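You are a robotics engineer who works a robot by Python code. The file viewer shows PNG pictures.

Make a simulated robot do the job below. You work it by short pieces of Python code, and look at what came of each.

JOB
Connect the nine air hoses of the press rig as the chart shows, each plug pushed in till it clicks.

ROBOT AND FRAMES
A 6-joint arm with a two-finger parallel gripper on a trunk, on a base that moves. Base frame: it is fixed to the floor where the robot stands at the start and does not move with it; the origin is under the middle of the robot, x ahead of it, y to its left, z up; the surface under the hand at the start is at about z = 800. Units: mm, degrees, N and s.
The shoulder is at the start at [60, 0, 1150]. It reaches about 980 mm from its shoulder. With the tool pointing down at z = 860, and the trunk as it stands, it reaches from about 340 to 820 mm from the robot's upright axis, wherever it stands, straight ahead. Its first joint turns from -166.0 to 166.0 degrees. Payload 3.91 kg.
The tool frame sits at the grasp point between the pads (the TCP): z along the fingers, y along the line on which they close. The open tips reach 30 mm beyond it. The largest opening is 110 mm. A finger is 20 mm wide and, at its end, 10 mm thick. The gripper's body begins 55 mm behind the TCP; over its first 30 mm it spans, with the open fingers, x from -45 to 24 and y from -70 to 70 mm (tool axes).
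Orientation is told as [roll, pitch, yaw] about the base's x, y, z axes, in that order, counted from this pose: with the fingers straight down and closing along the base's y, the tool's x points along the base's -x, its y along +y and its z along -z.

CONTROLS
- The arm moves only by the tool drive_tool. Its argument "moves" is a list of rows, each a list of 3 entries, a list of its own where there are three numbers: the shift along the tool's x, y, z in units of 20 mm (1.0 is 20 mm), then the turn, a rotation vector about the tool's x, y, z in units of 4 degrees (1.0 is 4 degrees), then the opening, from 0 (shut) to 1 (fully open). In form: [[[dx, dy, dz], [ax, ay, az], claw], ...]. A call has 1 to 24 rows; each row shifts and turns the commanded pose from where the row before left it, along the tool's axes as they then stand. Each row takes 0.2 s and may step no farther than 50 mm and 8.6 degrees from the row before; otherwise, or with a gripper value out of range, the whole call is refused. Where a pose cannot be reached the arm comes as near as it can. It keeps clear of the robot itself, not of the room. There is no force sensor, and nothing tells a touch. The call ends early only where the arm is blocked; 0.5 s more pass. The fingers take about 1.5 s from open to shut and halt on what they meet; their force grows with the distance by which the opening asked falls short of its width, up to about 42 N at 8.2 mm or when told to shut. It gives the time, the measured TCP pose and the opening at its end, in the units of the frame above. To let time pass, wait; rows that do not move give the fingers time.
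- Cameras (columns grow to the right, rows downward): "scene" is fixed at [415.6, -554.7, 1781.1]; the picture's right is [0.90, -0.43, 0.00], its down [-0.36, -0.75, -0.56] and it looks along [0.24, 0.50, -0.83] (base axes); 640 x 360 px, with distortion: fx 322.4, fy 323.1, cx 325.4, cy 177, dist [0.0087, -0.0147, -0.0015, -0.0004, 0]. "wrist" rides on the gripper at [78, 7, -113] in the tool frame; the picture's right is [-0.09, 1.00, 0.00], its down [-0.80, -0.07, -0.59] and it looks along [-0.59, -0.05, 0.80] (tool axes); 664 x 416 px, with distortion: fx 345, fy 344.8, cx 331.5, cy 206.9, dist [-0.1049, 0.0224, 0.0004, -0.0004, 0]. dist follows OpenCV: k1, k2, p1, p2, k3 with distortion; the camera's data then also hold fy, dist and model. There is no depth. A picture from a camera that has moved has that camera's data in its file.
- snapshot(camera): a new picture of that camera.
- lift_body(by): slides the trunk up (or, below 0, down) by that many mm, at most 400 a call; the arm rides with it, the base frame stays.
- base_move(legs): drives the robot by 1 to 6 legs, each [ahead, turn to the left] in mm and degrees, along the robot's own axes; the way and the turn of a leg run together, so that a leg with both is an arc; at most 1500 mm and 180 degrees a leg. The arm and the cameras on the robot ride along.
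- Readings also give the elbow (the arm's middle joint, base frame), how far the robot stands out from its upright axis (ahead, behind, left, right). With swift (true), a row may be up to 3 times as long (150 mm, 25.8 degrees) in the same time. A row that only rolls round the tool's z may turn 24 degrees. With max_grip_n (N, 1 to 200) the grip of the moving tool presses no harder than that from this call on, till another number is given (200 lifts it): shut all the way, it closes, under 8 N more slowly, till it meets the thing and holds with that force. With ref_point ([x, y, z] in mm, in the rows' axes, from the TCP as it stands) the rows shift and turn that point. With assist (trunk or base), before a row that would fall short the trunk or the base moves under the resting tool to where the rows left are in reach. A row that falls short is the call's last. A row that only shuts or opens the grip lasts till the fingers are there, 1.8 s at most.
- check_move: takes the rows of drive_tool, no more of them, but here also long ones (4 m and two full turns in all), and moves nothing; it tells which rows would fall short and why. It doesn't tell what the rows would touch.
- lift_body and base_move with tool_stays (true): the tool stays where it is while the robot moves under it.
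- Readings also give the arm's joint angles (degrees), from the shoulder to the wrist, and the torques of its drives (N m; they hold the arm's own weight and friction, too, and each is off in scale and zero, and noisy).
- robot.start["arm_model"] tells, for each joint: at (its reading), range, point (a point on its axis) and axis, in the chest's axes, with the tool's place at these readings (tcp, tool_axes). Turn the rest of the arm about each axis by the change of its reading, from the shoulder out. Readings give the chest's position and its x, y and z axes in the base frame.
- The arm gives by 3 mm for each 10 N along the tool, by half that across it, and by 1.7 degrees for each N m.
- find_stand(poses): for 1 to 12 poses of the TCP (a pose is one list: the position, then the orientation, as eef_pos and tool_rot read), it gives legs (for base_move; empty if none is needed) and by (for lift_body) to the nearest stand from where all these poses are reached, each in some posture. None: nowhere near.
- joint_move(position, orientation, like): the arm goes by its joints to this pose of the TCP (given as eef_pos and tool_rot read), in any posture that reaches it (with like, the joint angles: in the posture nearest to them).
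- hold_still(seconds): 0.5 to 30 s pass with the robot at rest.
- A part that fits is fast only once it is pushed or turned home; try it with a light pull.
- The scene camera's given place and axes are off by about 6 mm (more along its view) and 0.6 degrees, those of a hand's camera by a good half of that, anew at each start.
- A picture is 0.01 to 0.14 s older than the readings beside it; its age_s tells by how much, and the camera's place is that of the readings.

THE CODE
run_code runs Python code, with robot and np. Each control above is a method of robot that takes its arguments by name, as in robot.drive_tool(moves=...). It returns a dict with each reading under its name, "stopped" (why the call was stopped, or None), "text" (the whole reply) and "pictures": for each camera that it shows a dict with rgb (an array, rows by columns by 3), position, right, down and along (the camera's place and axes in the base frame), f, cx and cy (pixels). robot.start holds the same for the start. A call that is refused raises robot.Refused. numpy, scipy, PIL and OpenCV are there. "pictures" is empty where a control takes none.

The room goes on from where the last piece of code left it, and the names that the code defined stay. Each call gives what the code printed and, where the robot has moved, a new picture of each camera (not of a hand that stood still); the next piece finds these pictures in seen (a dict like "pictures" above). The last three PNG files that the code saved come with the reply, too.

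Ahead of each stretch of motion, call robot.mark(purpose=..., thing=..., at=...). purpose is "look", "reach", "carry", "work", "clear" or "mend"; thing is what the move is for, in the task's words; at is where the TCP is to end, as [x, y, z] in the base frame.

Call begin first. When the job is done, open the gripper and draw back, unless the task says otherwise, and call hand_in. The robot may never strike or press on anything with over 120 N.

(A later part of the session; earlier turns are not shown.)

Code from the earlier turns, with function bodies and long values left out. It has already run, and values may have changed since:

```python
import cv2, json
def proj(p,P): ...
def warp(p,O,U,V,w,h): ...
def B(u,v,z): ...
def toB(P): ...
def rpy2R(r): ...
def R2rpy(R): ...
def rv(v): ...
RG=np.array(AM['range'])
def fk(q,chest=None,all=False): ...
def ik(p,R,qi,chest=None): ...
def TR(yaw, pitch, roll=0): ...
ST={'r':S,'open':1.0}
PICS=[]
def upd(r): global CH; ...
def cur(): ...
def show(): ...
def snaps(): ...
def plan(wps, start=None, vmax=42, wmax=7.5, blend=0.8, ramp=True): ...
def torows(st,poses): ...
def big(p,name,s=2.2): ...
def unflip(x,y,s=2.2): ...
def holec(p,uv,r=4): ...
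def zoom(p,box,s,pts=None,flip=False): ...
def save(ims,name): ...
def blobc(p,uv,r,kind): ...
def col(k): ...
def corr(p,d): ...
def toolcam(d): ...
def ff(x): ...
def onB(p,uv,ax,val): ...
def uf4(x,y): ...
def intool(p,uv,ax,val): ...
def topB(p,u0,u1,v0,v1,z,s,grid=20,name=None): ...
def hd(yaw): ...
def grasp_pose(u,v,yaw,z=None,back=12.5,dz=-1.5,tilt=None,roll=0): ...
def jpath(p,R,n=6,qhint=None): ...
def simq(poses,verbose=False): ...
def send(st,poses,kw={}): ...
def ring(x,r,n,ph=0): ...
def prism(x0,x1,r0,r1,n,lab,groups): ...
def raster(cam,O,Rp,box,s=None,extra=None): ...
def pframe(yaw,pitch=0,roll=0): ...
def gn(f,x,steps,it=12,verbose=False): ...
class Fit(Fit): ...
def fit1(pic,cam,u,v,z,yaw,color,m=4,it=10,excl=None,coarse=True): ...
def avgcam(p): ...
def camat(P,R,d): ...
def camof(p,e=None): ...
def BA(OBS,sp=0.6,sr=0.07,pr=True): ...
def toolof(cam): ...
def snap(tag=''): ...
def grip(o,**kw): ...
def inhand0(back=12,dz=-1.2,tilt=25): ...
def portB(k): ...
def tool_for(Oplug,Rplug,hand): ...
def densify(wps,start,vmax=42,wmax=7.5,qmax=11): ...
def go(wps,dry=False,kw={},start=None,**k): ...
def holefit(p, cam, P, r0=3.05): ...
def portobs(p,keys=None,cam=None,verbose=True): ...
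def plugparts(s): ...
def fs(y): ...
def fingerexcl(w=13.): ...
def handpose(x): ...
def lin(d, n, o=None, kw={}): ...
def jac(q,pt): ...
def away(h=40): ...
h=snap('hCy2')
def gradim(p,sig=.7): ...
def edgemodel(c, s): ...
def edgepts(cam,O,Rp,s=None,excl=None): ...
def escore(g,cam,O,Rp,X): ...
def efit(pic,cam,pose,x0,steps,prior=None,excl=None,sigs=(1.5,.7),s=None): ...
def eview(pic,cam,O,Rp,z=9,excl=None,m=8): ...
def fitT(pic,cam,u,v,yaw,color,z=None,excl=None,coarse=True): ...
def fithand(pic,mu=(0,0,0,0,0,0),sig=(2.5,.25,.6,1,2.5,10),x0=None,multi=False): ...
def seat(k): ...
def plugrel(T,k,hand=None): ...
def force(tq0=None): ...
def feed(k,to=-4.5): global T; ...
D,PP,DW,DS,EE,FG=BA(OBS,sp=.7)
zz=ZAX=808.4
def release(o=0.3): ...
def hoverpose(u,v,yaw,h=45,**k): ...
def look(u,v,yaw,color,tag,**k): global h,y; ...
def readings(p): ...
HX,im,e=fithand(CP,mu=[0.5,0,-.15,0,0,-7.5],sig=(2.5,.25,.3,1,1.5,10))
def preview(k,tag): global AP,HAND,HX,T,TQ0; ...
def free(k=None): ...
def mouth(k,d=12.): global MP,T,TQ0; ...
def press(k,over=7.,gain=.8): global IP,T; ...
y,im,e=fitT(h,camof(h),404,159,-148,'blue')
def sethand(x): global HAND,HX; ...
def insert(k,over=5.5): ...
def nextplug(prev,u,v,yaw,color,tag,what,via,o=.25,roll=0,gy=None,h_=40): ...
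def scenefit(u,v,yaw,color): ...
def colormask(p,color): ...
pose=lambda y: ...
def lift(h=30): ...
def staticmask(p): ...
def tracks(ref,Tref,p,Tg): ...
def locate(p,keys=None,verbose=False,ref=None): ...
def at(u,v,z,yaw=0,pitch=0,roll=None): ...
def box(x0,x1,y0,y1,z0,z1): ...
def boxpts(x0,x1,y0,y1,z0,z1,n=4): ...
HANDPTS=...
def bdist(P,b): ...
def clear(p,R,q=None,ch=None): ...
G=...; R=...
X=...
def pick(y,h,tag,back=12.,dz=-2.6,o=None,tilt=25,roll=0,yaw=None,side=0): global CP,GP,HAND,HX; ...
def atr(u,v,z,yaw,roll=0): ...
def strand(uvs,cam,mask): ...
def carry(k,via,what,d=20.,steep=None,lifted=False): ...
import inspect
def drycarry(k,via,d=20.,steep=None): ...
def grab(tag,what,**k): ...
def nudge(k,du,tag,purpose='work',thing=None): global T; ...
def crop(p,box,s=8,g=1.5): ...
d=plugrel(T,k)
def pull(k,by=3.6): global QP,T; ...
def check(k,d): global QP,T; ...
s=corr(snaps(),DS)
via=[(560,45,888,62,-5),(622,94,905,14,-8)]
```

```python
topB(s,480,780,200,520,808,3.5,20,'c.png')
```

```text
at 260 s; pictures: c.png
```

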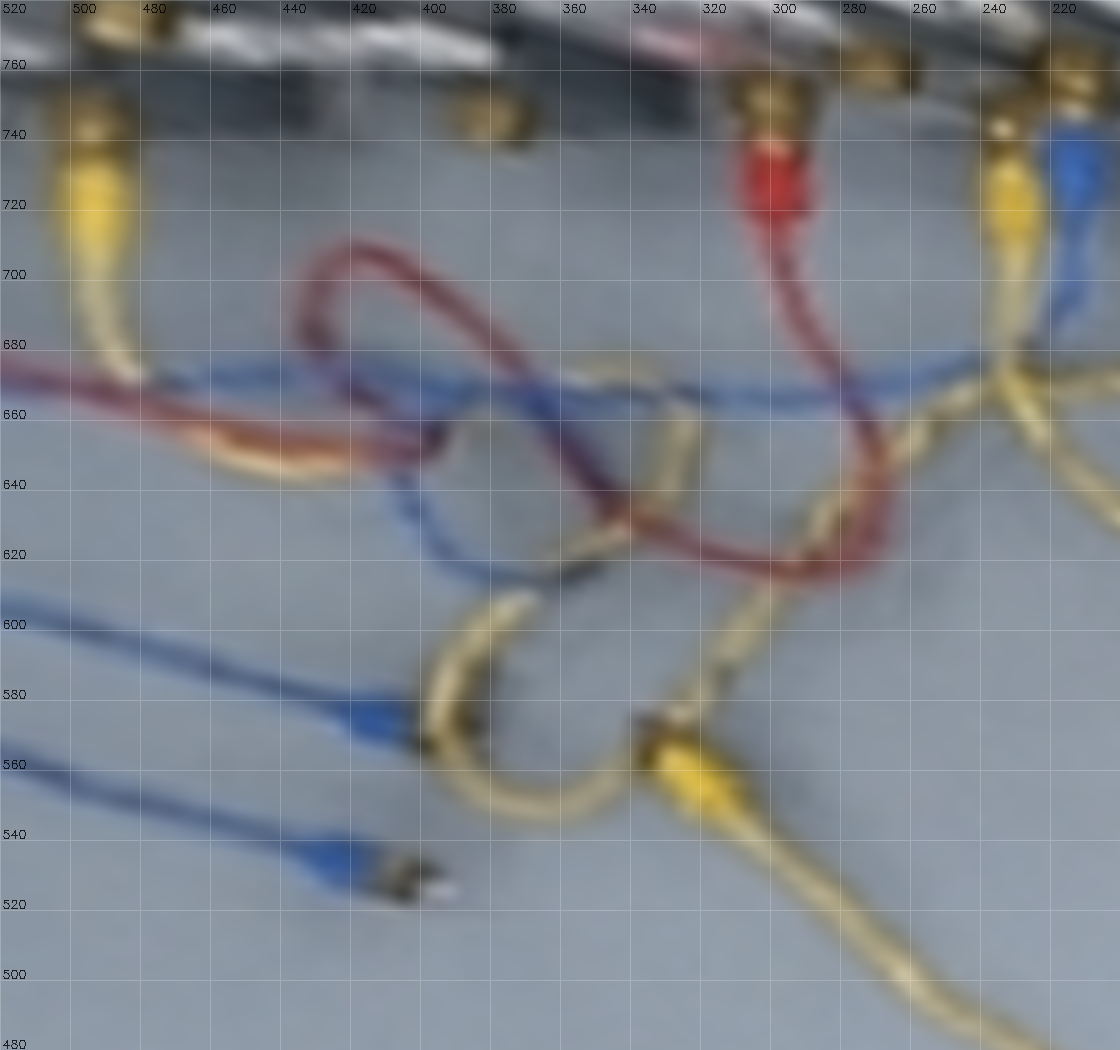

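```python
f,_,e=fit1(dict(s),s,568,335,zz+2,52,'yellow',1);print(f,e)
if np.hypot(f[0]-568,f[1]-335)>6 or abs(f[2]-52)>10: f=np.array([568,335,52.])
nextplug('3A',f[0],f[1],f[2],'yellow','PRf','second plug of the yellow hose from V4 B',[(610,195,965,25,20)],o=.24)
```

```text
[568.72 330.13  44.56] 5.888080629216412
n 12 maxerr 0.0 min [-18.6   24.08  93.7   -8.    13.84 -42.78] max [  1.41  34.3  113.88  28.96  31.82  15.1 ] step 8.5
err [0.14 0.6  0.88] [0.14, -0.24, -0.12]
t 261.0 stop None B [707.05  96.14 926.2 ] rot [0.2, -24.6, -10.2] w 26.7 q [1.4, 34.6, 0.0, 93.1, -7.4, 28.2, 14.6] tq [1.27, -16.47, 0.03, -11.33, 0.21, -0.5, 0.01]
n 12 maxerr 0.0 min [-18.55  24.11  93.1   -7.4   13.88 -42.9 ] max [  1.45  34.6  113.85  29.05  31.84  14.6 ] step 8.5
err [0.86 1.04 1.23] [0.04, -0.22, -0.2]
t 263.8 stop None B [540.65 302.68 867.9 ] rot [-0.1, -25.2, 34.4] w 26.7 q [-18.7, 29.8, 0.0, 113.6, 28.6, 13.8, -42.2] tq [1.21, -14.74, -0.03, -9.59, 0.35, -0.36, 0.0]
plug [570.09 331.83  43.99  44.71] 1.42
cam [541.45 302.7  866.82] eef [540.65 302.68 867.9 ] cmd [539.79 301.64 866.67] fk [540.76 303.26 868.4 ]
at 264 s; pictures: scene, wrist, b.png, a.png
```

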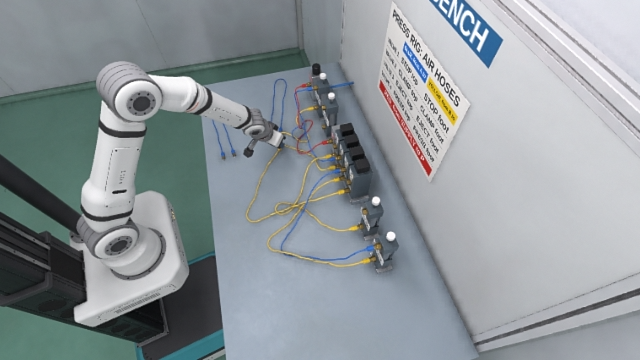

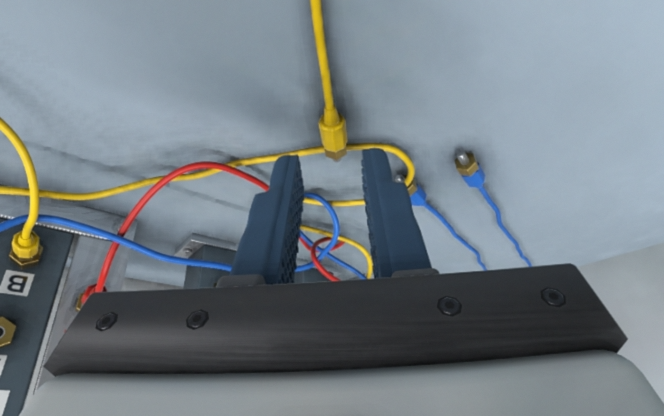

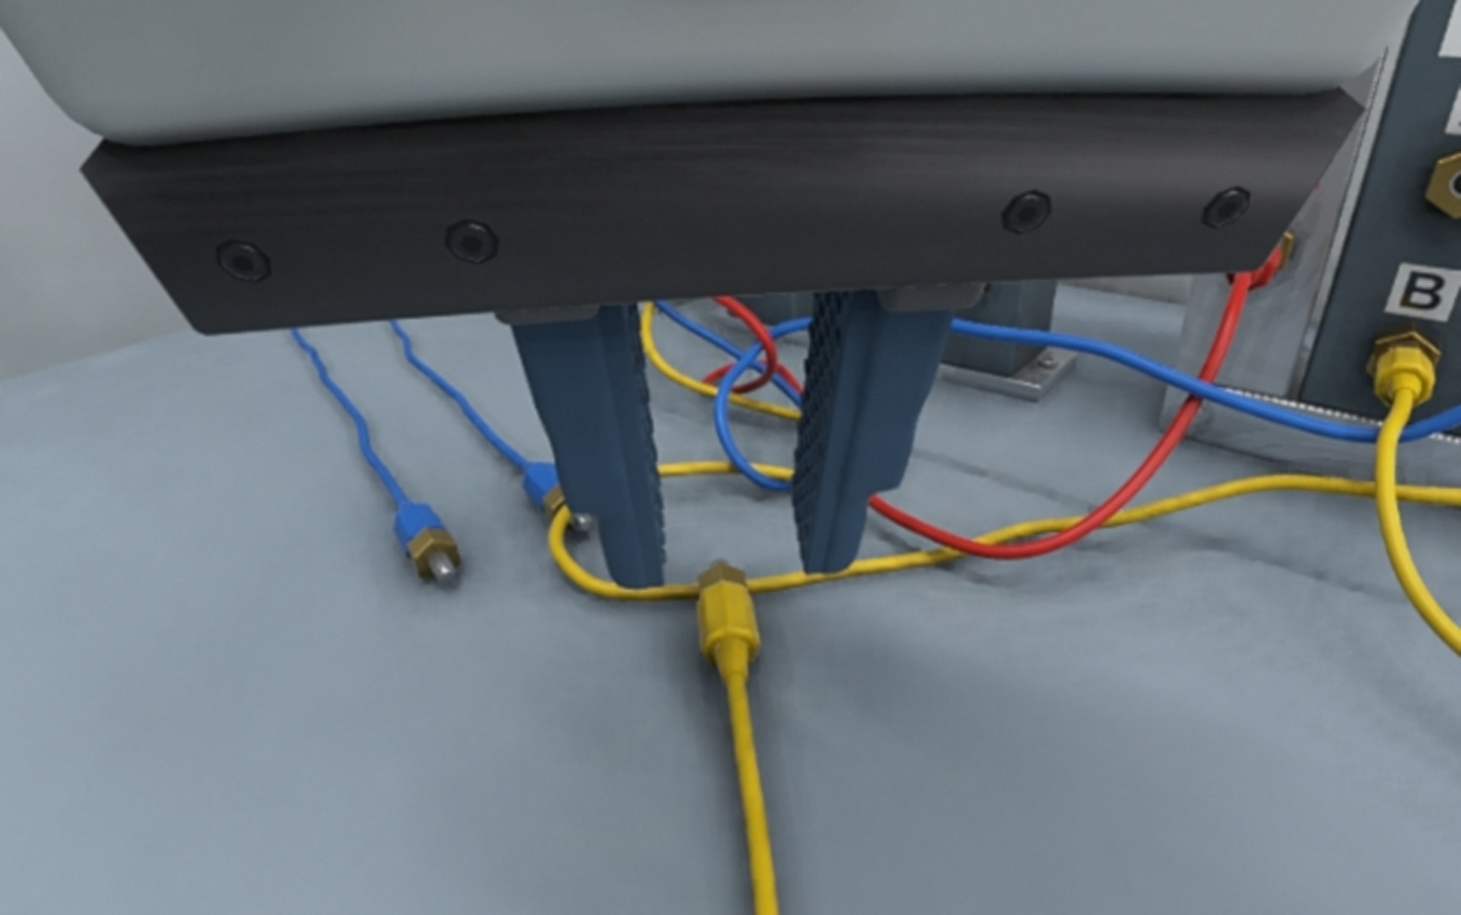

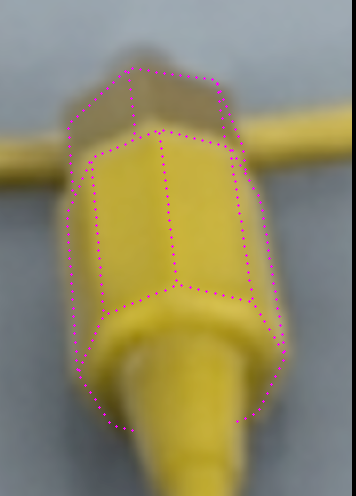

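```python
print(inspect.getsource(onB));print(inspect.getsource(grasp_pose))
c=camof(h)
for px in [(300,152.5),(310,151.3),(320,150),(350,147),(360,146.5),(375,146)]:
    m=h['rgb'][140:160,px[0]].astype(float);w=np.clip(m[:,0]-m[:,2]-30,0,None);r=140+(w*np.arange(20)).sum()/max(w.sum(),1)
    P=onB(c,(px[0],r),804.5);d=B(*P[:2],0)-B(y[0],y[1],0);print(px[0],round(r,1),P,'along',round(d@hd(y[2]),1),'side',round(d@hd(y[2]+90),1))
G,R=grasp_pose(y[0],y[1],y[2],back=13,dz=-2.6);print(ik(G,R,np.array(ST['r']['joint angles'])))
X=G+HANDPTS['tips']@R.T;d=X-B(y[0],y[1],0);print('tips along',(d@hd(y[2])).min(),(d@hd(y[2])).max(),X[:,2].min())
```

```text
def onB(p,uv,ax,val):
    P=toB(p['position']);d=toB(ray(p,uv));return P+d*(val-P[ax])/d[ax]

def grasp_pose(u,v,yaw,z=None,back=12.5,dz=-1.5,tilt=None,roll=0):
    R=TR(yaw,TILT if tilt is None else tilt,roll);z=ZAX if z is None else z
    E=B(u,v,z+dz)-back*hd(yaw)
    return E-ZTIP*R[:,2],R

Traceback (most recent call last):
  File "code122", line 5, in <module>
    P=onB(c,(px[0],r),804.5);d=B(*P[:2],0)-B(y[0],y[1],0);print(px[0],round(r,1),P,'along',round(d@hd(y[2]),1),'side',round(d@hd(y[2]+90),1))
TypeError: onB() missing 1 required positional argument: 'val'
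at 264 s; pictures: none, as the robot has not moved
```

```python
c=camof(h)
for px in [(300,152.5),(310,151.3),(316,150),(350,147),(358,146.5),(388,146)]:
    m=h['rgb'][140:160,px[0]].astype(float);w=np.clip(m[:,0]-m[:,2]-30,0,None);r=140+(w*np.arange(20)).sum()/max(w.sum(),1)
    P=onB(c,(px[0],r),2,804.5);d=B(*P[:2],0)-B(y[0],y[1],0);print(px[0],round(r,1),P,'along',round(d@hd(y[2]),1),'side',round(d@hd(y[2]+90),1))
G,R=grasp_pose(y[0],y[1],y[2],back=13,dz=-2.6);print(ik(G,R,np.array(ST['r']['joint angles'])))
X=G+HANDPTS['tips']@R.T;d=X-B(y[0],y[1],0);print('tips along',(d@hd(y[2])).min(),(d@hd(y[2])).max(),X[:,2].min())
pose=lambda q:(B(q[0],q[1],zz+max(0,q[4])*np.pi/180*22),pframe(q[2],q[4],q[3]))
rs=[efit(h,c,pose,np.r_[y[:3],ro,pi],[.3,.3,1,3,1.5]) for ro in (0,45,-45,90) for pi in (0,5,10)]
rs.sort(key=lambda t:-t[1]);print([(r[0],round(r[1],3)) for r in rs[:6]])
save([eview(h,c,*pose(r[0]),8) for r in rs[:3]],'a.png')
```

```text
300 152.6 [588.03 320.28 804.5 ] along 4.9 side -20.8
310 150.9 [583.16 324.05 804.5 ] along 4.0 side -14.7
316 150.0 [580.42 326.42 804.5 ] along 3.7 side -11.1
350 147.0 [566.24 340.61 804.5 ] along 3.3 side 9.0
358 146.8 [563.24 344.22 804.5 ] along 3.7 side 13.7
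388 147.9 [553.15 359.19 804.5 ] along 6.8 side 31.5
(array([-19.29,  35.59,   0.  , 110.91,  33.98,  11.04, -46.85]), np.float64(1.6646067273743736e-13))
tips along -33.262461806495 -2.457758213540948 798.4017401279647
[(array([568.84, 330.86,  44.29,  45.52,   4.9 ]), np.float64(1.454)), (array([568.84, 330.85,  44.26,  45.47,   4.91]), np.float64(1.454)), (array([568.54, 331.15,  45.55, -43.85,   4.88]), np.float64(1.446)), (array([568.53, 331.15,  45.52,   2.82,   4.73]), np.float64(1.445)), (array([568.53, 331.15,  45.53,   2.83,   4.74]), np.float64(1.445)), (array([568.54, 331.15,  45.5 , -43.72,   4.89]), np.float64(1.444))]
at 264 s; pictures: a.png
```

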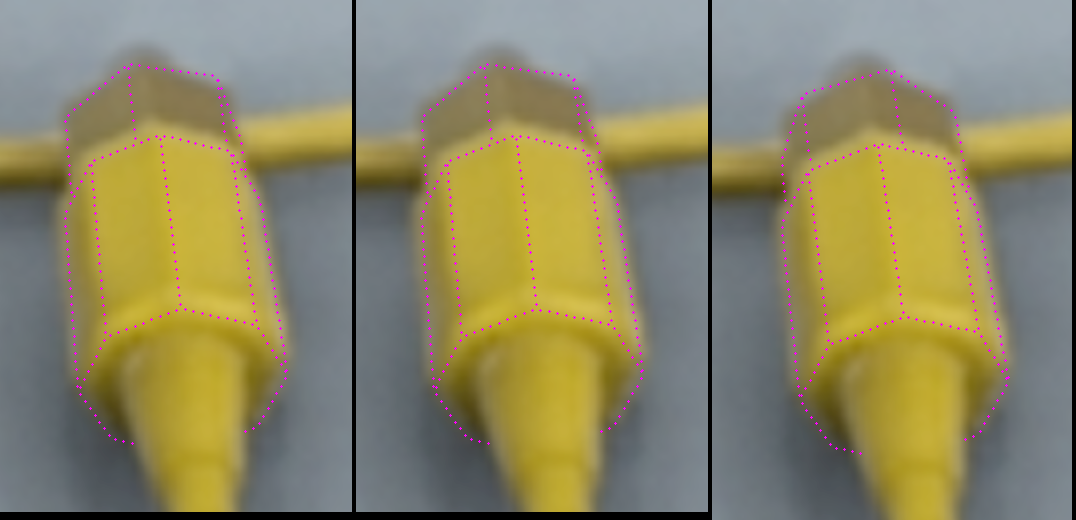

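```python
y=np.array([569.2,331.4,44.6,2.,3.])
im=grab('PRf','second plug of the yellow hose from V4 B',tilt=27,back=12.5)
```

```text
[('rail/Pblock', 155.8), ('tips/PR', 158.6), ('white/Pblock', 159.6), ('fing/PR', 160.8), ('rail/PR', 160.8), ('plug/PR', 162.2)]
n 6 maxerr 0.0 min [-18.96  29.8  112.32  28.6    9.37 -62.32] max [-18.63  35.31 113.66  48.7   13.8  -42.2 ] step 7.0
err [0.01 1.63 2.09] [0.23, -0.33, -0.0]
t 266.0 stop None B [551.74 315.81 831.8 ] rot [0.0, -27.4, 34.6] w 12.5 q [-19.0, 35.2, 0.0, 112.3, 50.0, 9.3, -63.5] tq [1.5, -13.14, -0.08, -6.42, 0.26, -0.38, -0.02]
cam [552.08 314.17 830.74] eef [551.74 315.81 831.8 ] cmd [551.73 314.18 829.71] fk [553.2  315.11 830.72]
dtq [ 0.29  1.6  -0.05  3.17 -0.09 -0.02 -0.02]
hand [ 2.32 -0.01 -1.2   0.23 -1.51 -2.78] 1.44
at 266 s; pictures: scene, wrist, b.png
```

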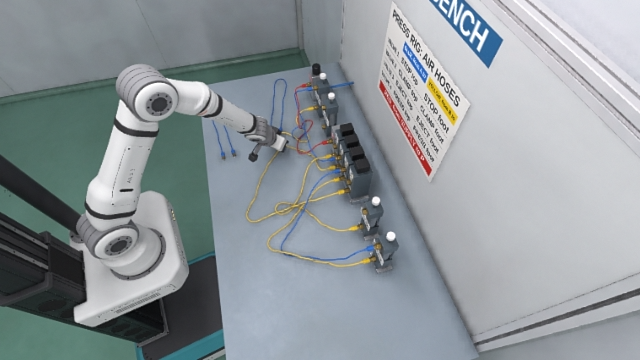

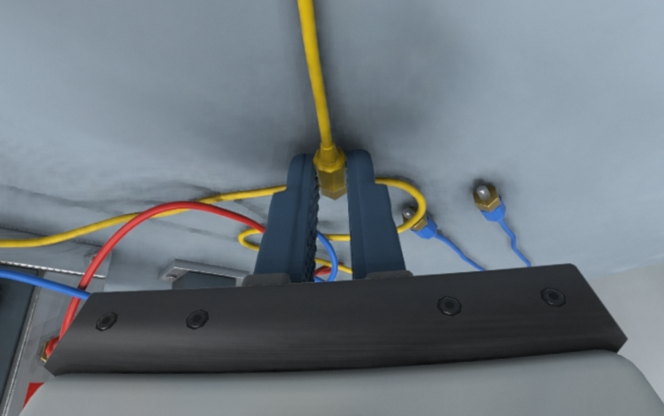

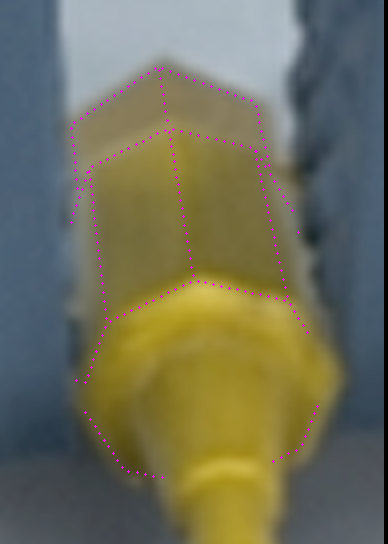

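```python
PD={p['tag']:p for p in PICS}
def cmask(rgb,c):
    a=rgb.astype(float);r,g,b=a[...,0],a[...,1],a[...,2]
    if c=='red': return (r>g*1.35+8)&(r>b*1.15+5)
    if c=='blue': return (b>r*1.55+10)&(b>g*1.3+5)
    return (r>b*1.3+15)&(g>b*1.25+10)
uu,vv,zv=np.meshgrid(np.arange(590,730,1.5),np.arange(270,450,1.5),np.arange(803,910,1.5),indexing='ij')
VB=np.c_[uu.ravel(),vv.ravel(),zv.ravel()];o_=B(0,0,0);VX=o_+VB[:,:1]*(B(1,0,0)-o_)+VB[:,1:2]*(B(0,1,0)-o_)+VB[:,2:]*np.array([0,0,1.])
views=[(s,s)]+[(PD[t],camof(PD[t])) for t in ('h4B','c4B','hPRf','cPRf')]
UV=[np.round(proj(c_,VX)).astype(int) for _,c_ in views]
import matplotlib;matplotlib.use('Agg')
import matplotlib.pyplot as plt
fig,ax=plt.subplots(1,2,figsize=(15,7))
for c,cc in (('red','r'),('blue','b'),('yellow','y')):
    sc=[]
    for (p,c_),uv in zip(views,UV):
        m=cmask(p['rgb'],c)
        if p is s:
            a=p['rgb'].astype(float);m={'red':a[...,0]-a[...,1]>6,'blue':a[...,2]-a[...,0]>42,'yellow':a[...,1]-a[...,2]>4}[c]
        H_,W_=m.shape;ok=(uv[:,0]>=0)&(uv[:,0]<W_)&(uv[:,1]>=0)&(uv[:,1]<H_);v_=np.zeros(len(uv),bool);v_[ok]=m[uv[ok,1],uv[ok,0]];sc.append(v_)
    sc=np.array(sc);keep=sc[0]&(sc[1]|sc[2])&(sc[1:].sum(0)>=2);P_=VB[keep]
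    ax[0].scatter(-P_[:,1],P_[:,0],c=cc,s=3);ax[1].scatter(-P_[:,1],P_[:,2],c=cc,s=3)
for a in ax: a.grid();a.set_aspect('equal');a.axvline(-344)
plt.tight_layout();plt.savefig('a.png',dpi=90)
```

```text
Traceback (most recent call last):
  File "code125", line 11, in <module>
    import matplotlib;matplotlib.use('Agg')
    ^^^^^^^^^^^^^^^^^
ModuleNotFoundError: No module named 'matplotlib'
at 266 s; pictures: none, as the robot has not moved
```

```python
UV=[np.round(proj(c_,VX)).astype(int) for _,c_ in views]
S_=4;A=np.full((140*S_,180*S_,3),255,np.uint8);B_=np.full((140*S_,180*S_,3),255,np.uint8)
for v_ in range(280,450,20):
    for I in (A,B_): cv2.line(I,((450-v_)*S_,0),((450-v_)*S_,999),(200,200,200));cv2.putText(I,str(v_),((450-v_)*S_,12),0,.4,(0,0,0))
for i in range(0,140,20):
    cv2.line(A,(0,(i+10)*S_),(999,(i+10)*S_),(200,200,200));cv2.putText(A,str(720-i),(0,(i+10)*S_),0,.4,(0,0,0))
    cv2.line(B_,(0,(i+10)*S_),(999,(i+10)*S_),(200,200,200));cv2.putText(B_,str(920-i),(0,(i+10)*S_),0,.4,(0,0,0))
for c,cc in (('yellow',(220,190,0)),('red',(255,0,0)),('blue',(0,0,255))):
    sc=[]
    for (p,c_),uv in zip(views,UV):
        m=cmask(p['rgb'],c)
        if p is s:
            a=p['rgb'].astype(float);m={'red':a[...,0]-a[...,1]>0,'blue':a[...,2]-a[...,0]>38,'yellow':a[...,1]-a[...,2]>2}[c]
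        H_,W_=m.shape;ok=(uv[:,0]>=0)&(uv[:,0]<W_)&(uv[:,1]>=0)&(uv[:,1]<H_);v_=np.zeros(len(uv),bool);v_[ok]=m[uv[ok,1],uv[ok,0]];sc.append(v_)
    sc=np.array(sc);keep=sc[0]&(sc[1]|sc[2])&(sc[1:].sum(0)>=2)
    for u_,v_,z_ in VB[keep]:
        cv2.circle(A,(int((450-v_)*S_),int((730-u_)*S_)),2,cc,-1);cv2.circle(B_,(int((450-v_)*S_),int((930-z_)*S_)),2,cc,-1)
save([A,B_],'a.png');save([crop(PD['c4B'],(500,120,664,330),4,1.3),crop(PD['h4B'],(480,110,664,320),4,1.3)],'b.png')
```

```text
at 266 s; pictures: a.png, b.png
```

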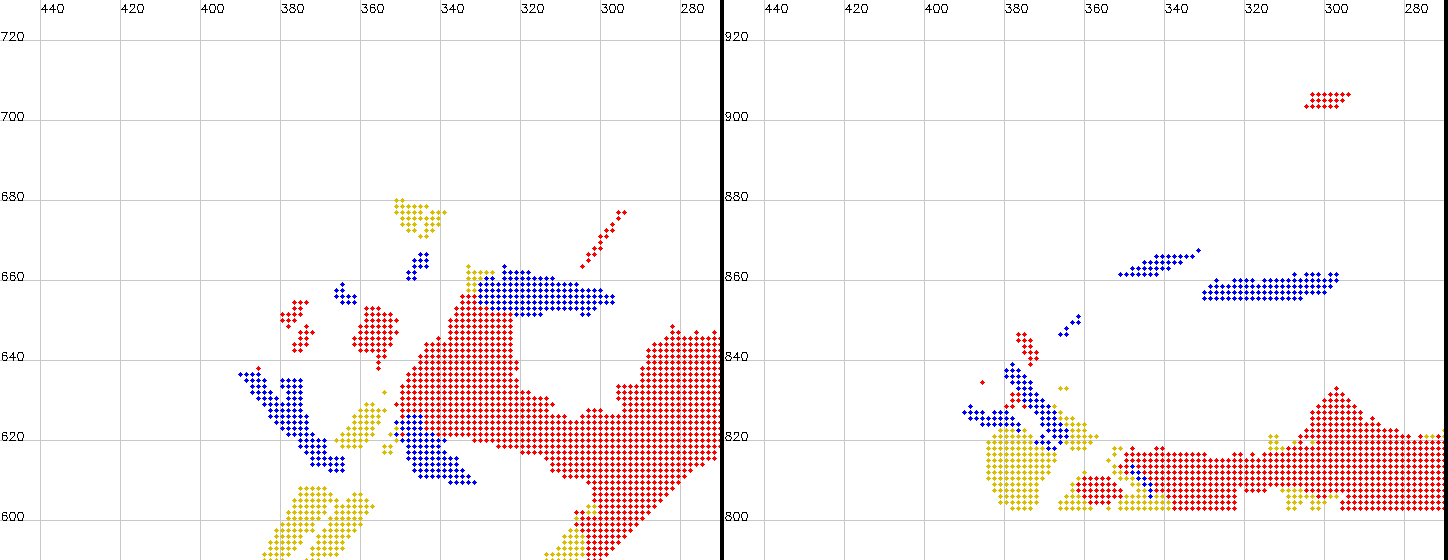

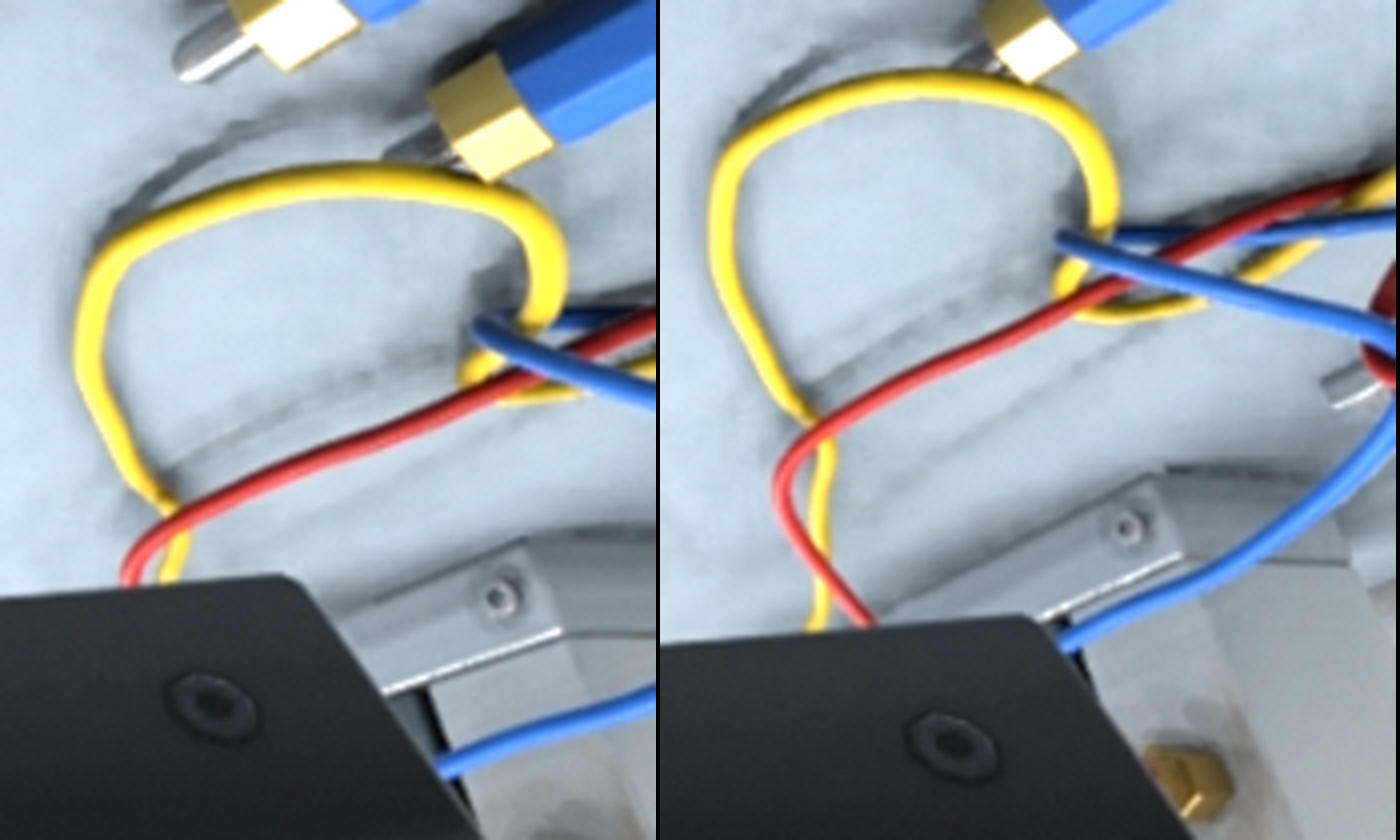

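```python
via=[(592,338,880,28,-8),(645,344,903,6,-5)]
drycarry('PRf',via,steep=(15,44))
```

```text
n 18 maxerr 0.0 min [-23.15  31.18  75.89 -25.31   9.3  -63.5 ] max [-19.    48.7  112.39  50.    35.96  50.75] step 10.8
end q [-20.82  48.7    0.    75.89 -23.76  34.58  48.03] [('plug/PR', 0.0), ('tips/PR', 9.9), ('motor/PR', 15.7), ('fing/PR', 23.3), ('motor/PRk', 30.7), ('rail/PR', 36.3)]
[('rail/Pblock', 155.8), ('rail/Pblock', 155.7), ('rail/Pblock', 155.0), ('rail/Pblock', 153.3), ('rail/Pblock', 151.1), ('rail/Pblock', 148.7), ('motor/PR', 141.5), ('motor/PR', 132.1), ('plug/PR', 119.7), ('plug/PR', 101.9), ('plug/PR', 83.3), ('plug/PR', 60.0), ('plug/PR', 39.7), ('plug/PR', 28.6), ('plug/PR', 23.2), ('plug/PR', 14.5), ('plug/PR', 2.1), ('plug/PR', 0.0)]
at 266 s; pictures: none, as the robot has not moved
```

```python
x=carry('PRf',via,'yellow hose from V4 B to PRESS foot',steep=(15,44))
```

```text
n 18 maxerr 0.0 min [-23.13  31.18  80.47 -25.67   9.3  -63.5 ] max [-19.    46.4  112.4   50.    35.95  51.  ] step 10.6
err [ 0.26 -1.14 -0.07] [0.02, -0.4, 0.14]
t 270.0 stop None B [686.97 343.   872.7 ] rot [0.1, -26.9, -9.9] w 12.4 q [-21.7, 46.3, 0.0, 80.7, -25.9, 32.3, 51.0] tq [1.37, -18.66, -0.01, -11.43, -0.02, -0.53, 0.0]
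PRf [336.98 204.75] [-0.42  0.26] [  3.     0.82 121.  ] True
locate ['PRf'] tracks 0 shift [-0.05  0.23 -0.11] [0. 0. 0.] res med/max [0.01 0.01]
cam [686.47 343.86 872.13] eef [686.97 343.   872.7 ] cmd [686.72 344.15 872.77] fk [687.65 344.25 872.6 ]
hand now [ 2.82 -0.02 -0.99  0.21 -0.36 -3.87] was [ 2.32  0.   -1.2   0.   -1.51 -2.78] 1.29
plug-seat [-19.97  -0.18  -0.26] yaw 0.12 pitch 0.19
at 270 s; pictures: scene, wrist, a.png, c.png
```

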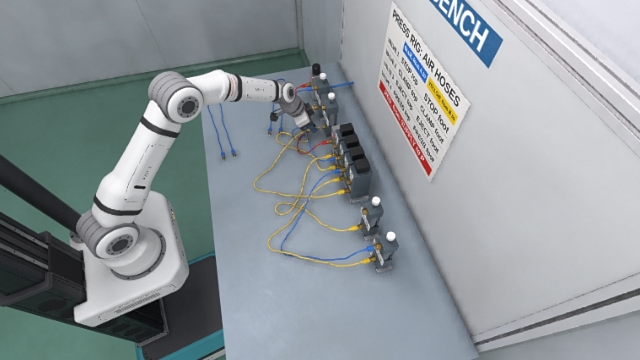

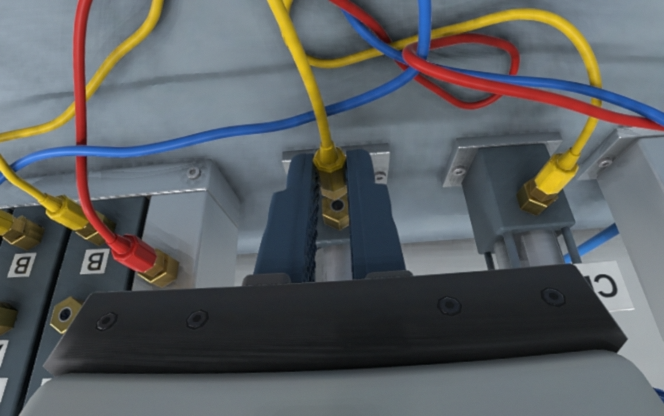

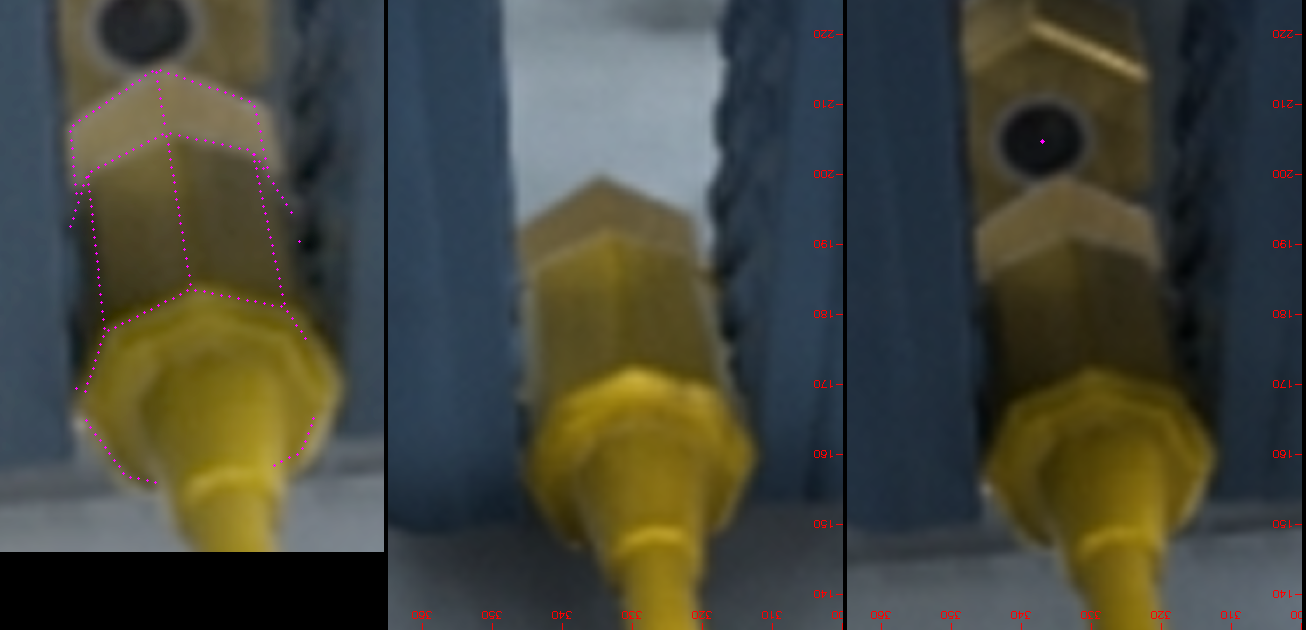

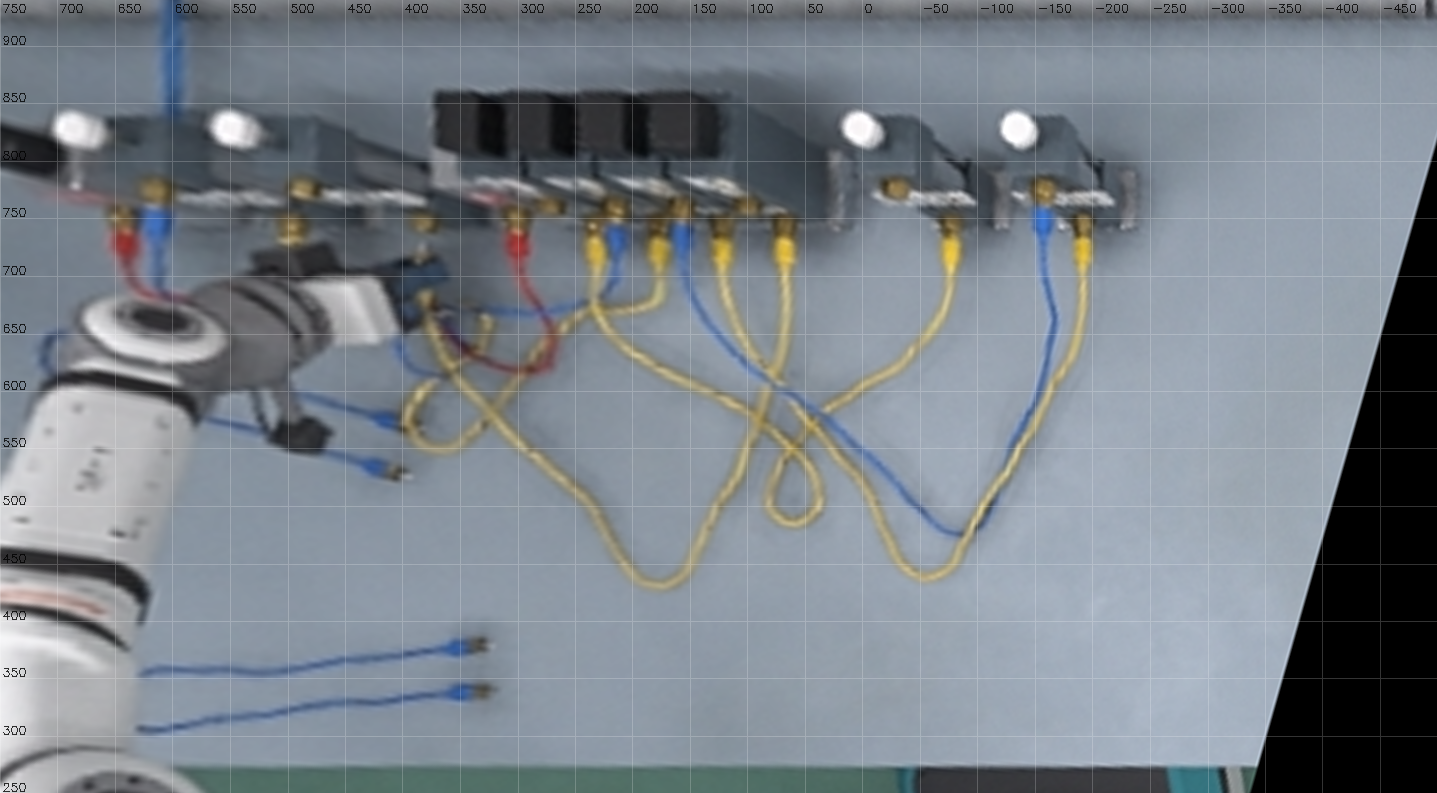

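```python
sethand((HX+x)/2);insert('PRf',6.)
```

```text
err [ 0.86  0.27 -0.13] [-0.03, 0.35, -0.24]
t 270.9 stop None B [695.56 344.42 872.8 ] rot [-0.1, -25.6, -10.2] w 12.4 q [-21.3, 47.8, 0.0, 77.4, -23.4, 35.0, 48.5] tq [0.78, -19.21, -0.09, -11.18, -0.06, -0.46, 0.06]
locate [] tracks 56 shift [ 0.47  0.12 -0.07] [-0.05  0.02 -0.09] res med/max [0.36 7.83]
plug-seat [-11.14   0.49  -0.05] yaw -0.25 pitch -0.26
err [-5.6  -0.23  1.18] [0.25, 0.4, 0.29]
t 273.0 stop None B [707.11 344.01 873.6 ] rot [0.2, -25.5, -9.8] w 12.4 q [-20.5, 49.1, 0.0, 74.8, -21.6, 35.5, 45.6] tq [5.35, -20.08, -0.08, -16.16, -1.44, -2.57, 0.03]
force [15.13  0.47 -1.07]
locate [] tracks 44 shift [-0.21 -0.1  -0.23] [-0.06  0.02 -0.08] res med/max [ 0.41 23.65]
plug-seat [-0.51 -0.1  -0.4 ] yaw 0.26 pitch -0.44
err [ 3.42 -0.32  0.98] [0.15, -0.7, 0.23]
t 273.9 stop None B [706.61 343.93 873.1 ] rot [0.3, -26.6, -9.9] w 12.4 q [-20.7, 48.5, 0.0, 76.3, -23.7, 33.9, 47.8] tq [-0.72, -18.45, -0.04, -8.07, 0.65, 0.72, 0.04]
force [-7.55 -1.24 -0.01]
locate [] tracks 45 shift [-0.12  0.01 -0.31] [-0.02 -0.01 -0.03] res med/max [ 0.36 10.67]
plug-seat [-0.39 -0.03 -0.49] yaw 0.23 pitch 0.71
HOLDS PRf
at 274 s; pictures: scene, wrist, a.png
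```

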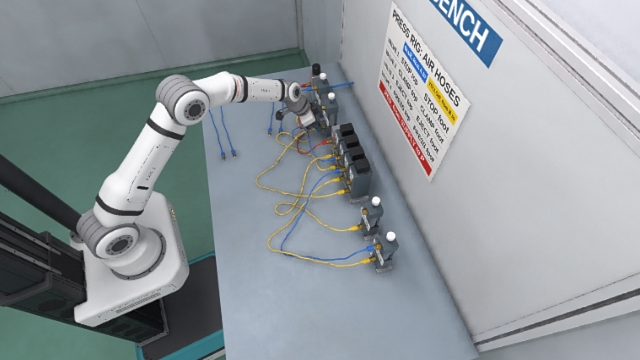

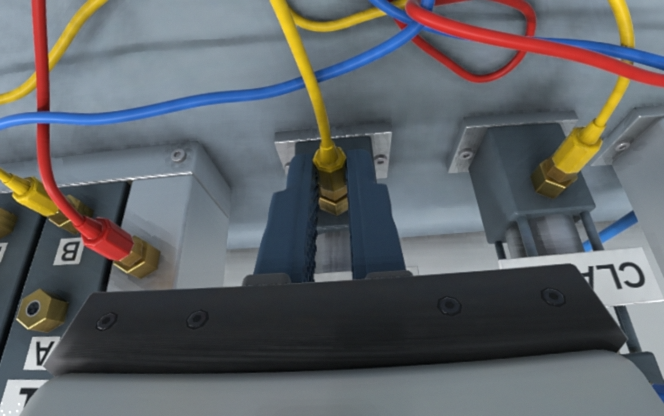

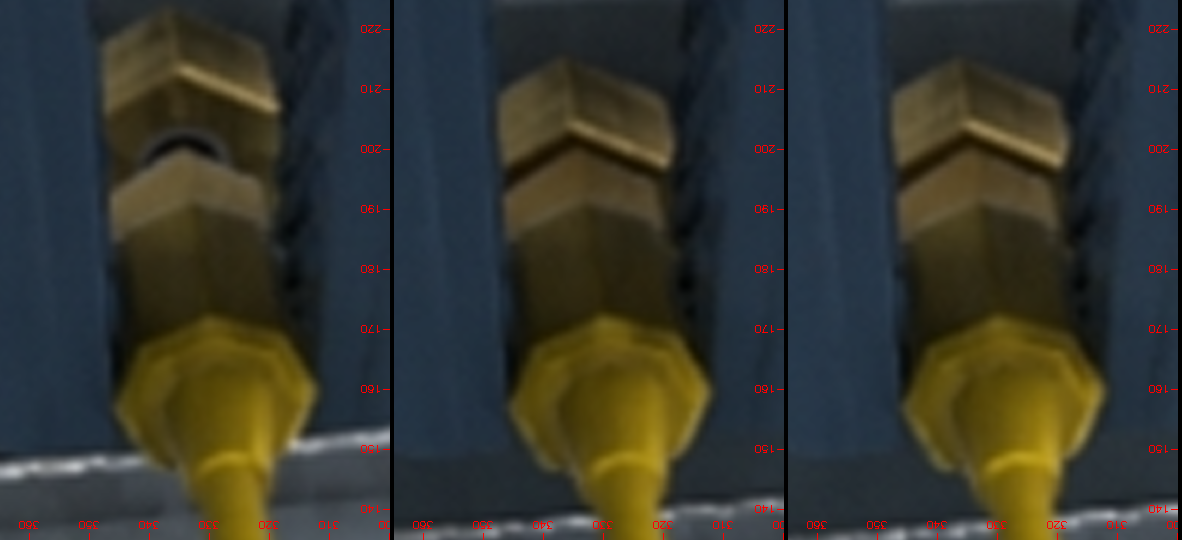

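```python
print(RG)
s=corr(snaps(),DS)
for g in ((568.7,391.5,-106),(529,402.5,-105),(382,332.7,-83),(340.5,328.5,-83)):
    f,_,e=fit1(dict(s),s,g[0],g[1],zz,g[2],'blue',1);print(f,round(e,1))
    q=np.array([-35,45,0,85,-20,60,150.])
    for P_ in (hoverpose(*g,h=40),grasp_pose(*g,back=12,dz=-2.6)):
        q,e=ik(*P_,q);print('   ',q,round(e,2),clear(*P_)[:2])
```

```text
[[-164.  164.]
 [ -84.  118.]
 [   0.    0.]
 [   2.  147.]
 [-164.  164.]
 [-115.  115.]
 [-172.  172.]]
[571.35 391.23 -99.12] 7.0
    [-32.56  66.11   0.    41.34 -12.79  94.11 150.09] 0.0 [('white/CL', 87.7), ('rail/CL', 93.8)]
    [-31.84  64.94   0.    49.62 -13.04  87.02 151.03] 0.0 [('white/CL', 92.4), ('rail/CL', 98.6)]
[ 527.63  401.   -107.12] 4.2
    [-35.48  60.86   0.    52.05 -12.04  89.16 153.03] 0.0 [('white/CL', 129.6), ('rail/CL', 134.9)]
    [-34.78  60.58   0.    58.68 -12.4   82.82 153.76] 0.0 [('white/CL', 133.4), ('rail/CL', 139.3)]
[380.08 330.3  -82.19] 4.6
    [-45.25  36.52   0.   100.85 -18.44  63.03 149.64] 0.0 [('white/PR', 309.0), ('rail/PR', 310.5)]
    [-44.    38.88   0.   103.99 -20.    57.57 150.86] 0.0 [('white/PR', 306.1), ('rail/PR', 308.0)]
[339.77 326.64 -85.91] 4.3
    [-48.74  33.79   0.   106.2  -17.4   61.24 153.04] 0.0 [('white/PR', 350.1), ('rail/PR', 351.8)]
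    [-47.52  36.33   0.   109.37 -19.04  55.59 154.31] 0.0 [('white/PR', 347.5), ('rail/PR', 349.5)]
at 274 s; pictures: none, as the robot has not moved
```

```python
for ro in (-6,0,6):
    G,R=grasp_pose(568.7,391.5,-106,back=12,dz=-2.6,roll=ro);X=toB(G+HANDPTS['rail']@R.T);i=X[:,0].argmax();print(ro,X[i],X[:,2].min(),ik(G,R,np.array([-35,45,0,85,-20,60,150.]))[0])
def drynext(u,v,yaw,via,roll=0,h_=40):
    H,R=hoverpose(u,v,yaw,h=h_,roll=roll)
    wp=[away()]+[(B(*w[:3]),TR(*w[3:]),None) for w in via]+[(H-14*R[:,2]+[0,0,8],R,None),(H,R,None,25)]
    poses=go(wp,dry=True);q=np.array(ST['r']['joint angles'])
    for p,R,o in poses:
        q,e=ik(p,R,q);print(toB(p),clear(p,R)[0],end=' | ')
drynext(568.7,391.5,-106,[(610,380,955,-50,22,0)],roll=0)
```

```text
-6 [648.45 448.81 882.61] 865.4871162616263 [-30.41  67.81   0.    43.84  -8.94  92.44 146.62]
0 [640.41 451.11 888.55] 871.3338619357835 [-31.84  64.94   0.    49.62 -13.04  87.02 151.03]
6 [631.82 453.58 893.59] 865.4871162616263 [-33.32  62.69   0.    54.5  -17.46  82.42 156.  ]
n 20 maxerr 0.0 min [-32.79  42.95  39.66 -26.9   33.9   47.7 ] max [-20.7   66.11  79.46 -12.79  95.78 150.09] step 8.2
[700.86 344.24 875.7 ] ('plug/PR', 3.4) | [692.35 344.35 888.55] ('plug/PR', 11.9) | [680.56 345.61 904.49] ('plug/PR', 23.7) | [669.85 349.43 914.49] ('plug/PR', 34.9) | [659.84 354.44 921.45] ('plug/PR', 45.8) | [649.89 359.54 928.15] ('plug/PR', 57.3) | [639.94 364.64 934.85] ('plug/PR', 69.2) | [629.99 369.75 941.54] ('tips/PR', 81.5) | [620.16 374.89 947.94] ('tips/PR', 91.6) | [611.76 380.5  950.89] ('rail/CL', 99.1) | [606.53 387.16 946.12] ('rail/CL', 97.8) | [602.76 394.29 937.8 ] ('rail/CL', 95.1) | [599.13 401.46 929.17] ('rail/CL', 93.5) | [595.49 408.64 920.54] ('rail/CL', 93.5) | [591.86 415.82 911.9 ]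 ('white/CL', 94.5) | [588.22 422.99 903.26] ('white/CL', 92.3) | [584.65 429.72 894.17] ('white/CL', 89.2) | [581.68 432.86 881.98] ('white/CL', 87.2) | [580.2  431.38 870.17] ('white/CL', 87.4) | [579.89 430.53 866.67] ('white/CL', 87.7) |
at 274 s; pictures: none, as the robot has not moved
```

```python
nextplug('PRf',568.7,391.5,-106,'blue','PRt','first plug of the middle blue hose',[(600,370,950,-45,22,0),(568,420,915,-95,25,2)],o=.22,roll=3)
```

```text
n 20 maxerr 0.0 min [-33.91  41.78  44.38 -27.07  33.9   47.7 ] max [-20.7   64.38  80.05 -14.85  92.52 152.48] step 8.3
err [ 0.57 -0.5  -0.41] [0.31, -0.32, 0.18]
t 274.8 stop None B [706.6  343.42 871.7 ] rot [0.4, -26.2, -10.0] w 24.4 q [-20.5, 48.7, 0.0, 75.9, -22.5, 34.3, 46.7] tq [1.01, -19.12, -0.04, -11.67, 0.0, -0.4, 0.04]
n 20 maxerr 0.0 min [-33.88  41.78  44.27 -27.    34.3   46.7 ] max [-20.5   64.39  79.97 -14.84  92.62 152.42] step 8.4
err [-2.35  0.02  1.11] [0.15, -0.07, 0.19]
t 279.2 stop None B [574.51 431.42 867.7 ] rot [3.3, -24.8, -117.2] w 24.4 q [-33.5, 63.8, 0.0, 45.9, -14.9, 90.8, 152.3] tq [0.92, -21.86, 0.06, -10.91, -0.1, 0.31, 0.03]
plug [ 569.9   392.13 -104.84    4.46] 1.54
cam [576.89 431.78 868.93] eef [574.51 431.42 867.7 ] cmd [576.86 431.4  866.59] fk [574.62 430.78 867.45]
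at 279 s; pictures: scene, wrist, b.png, a.png
```

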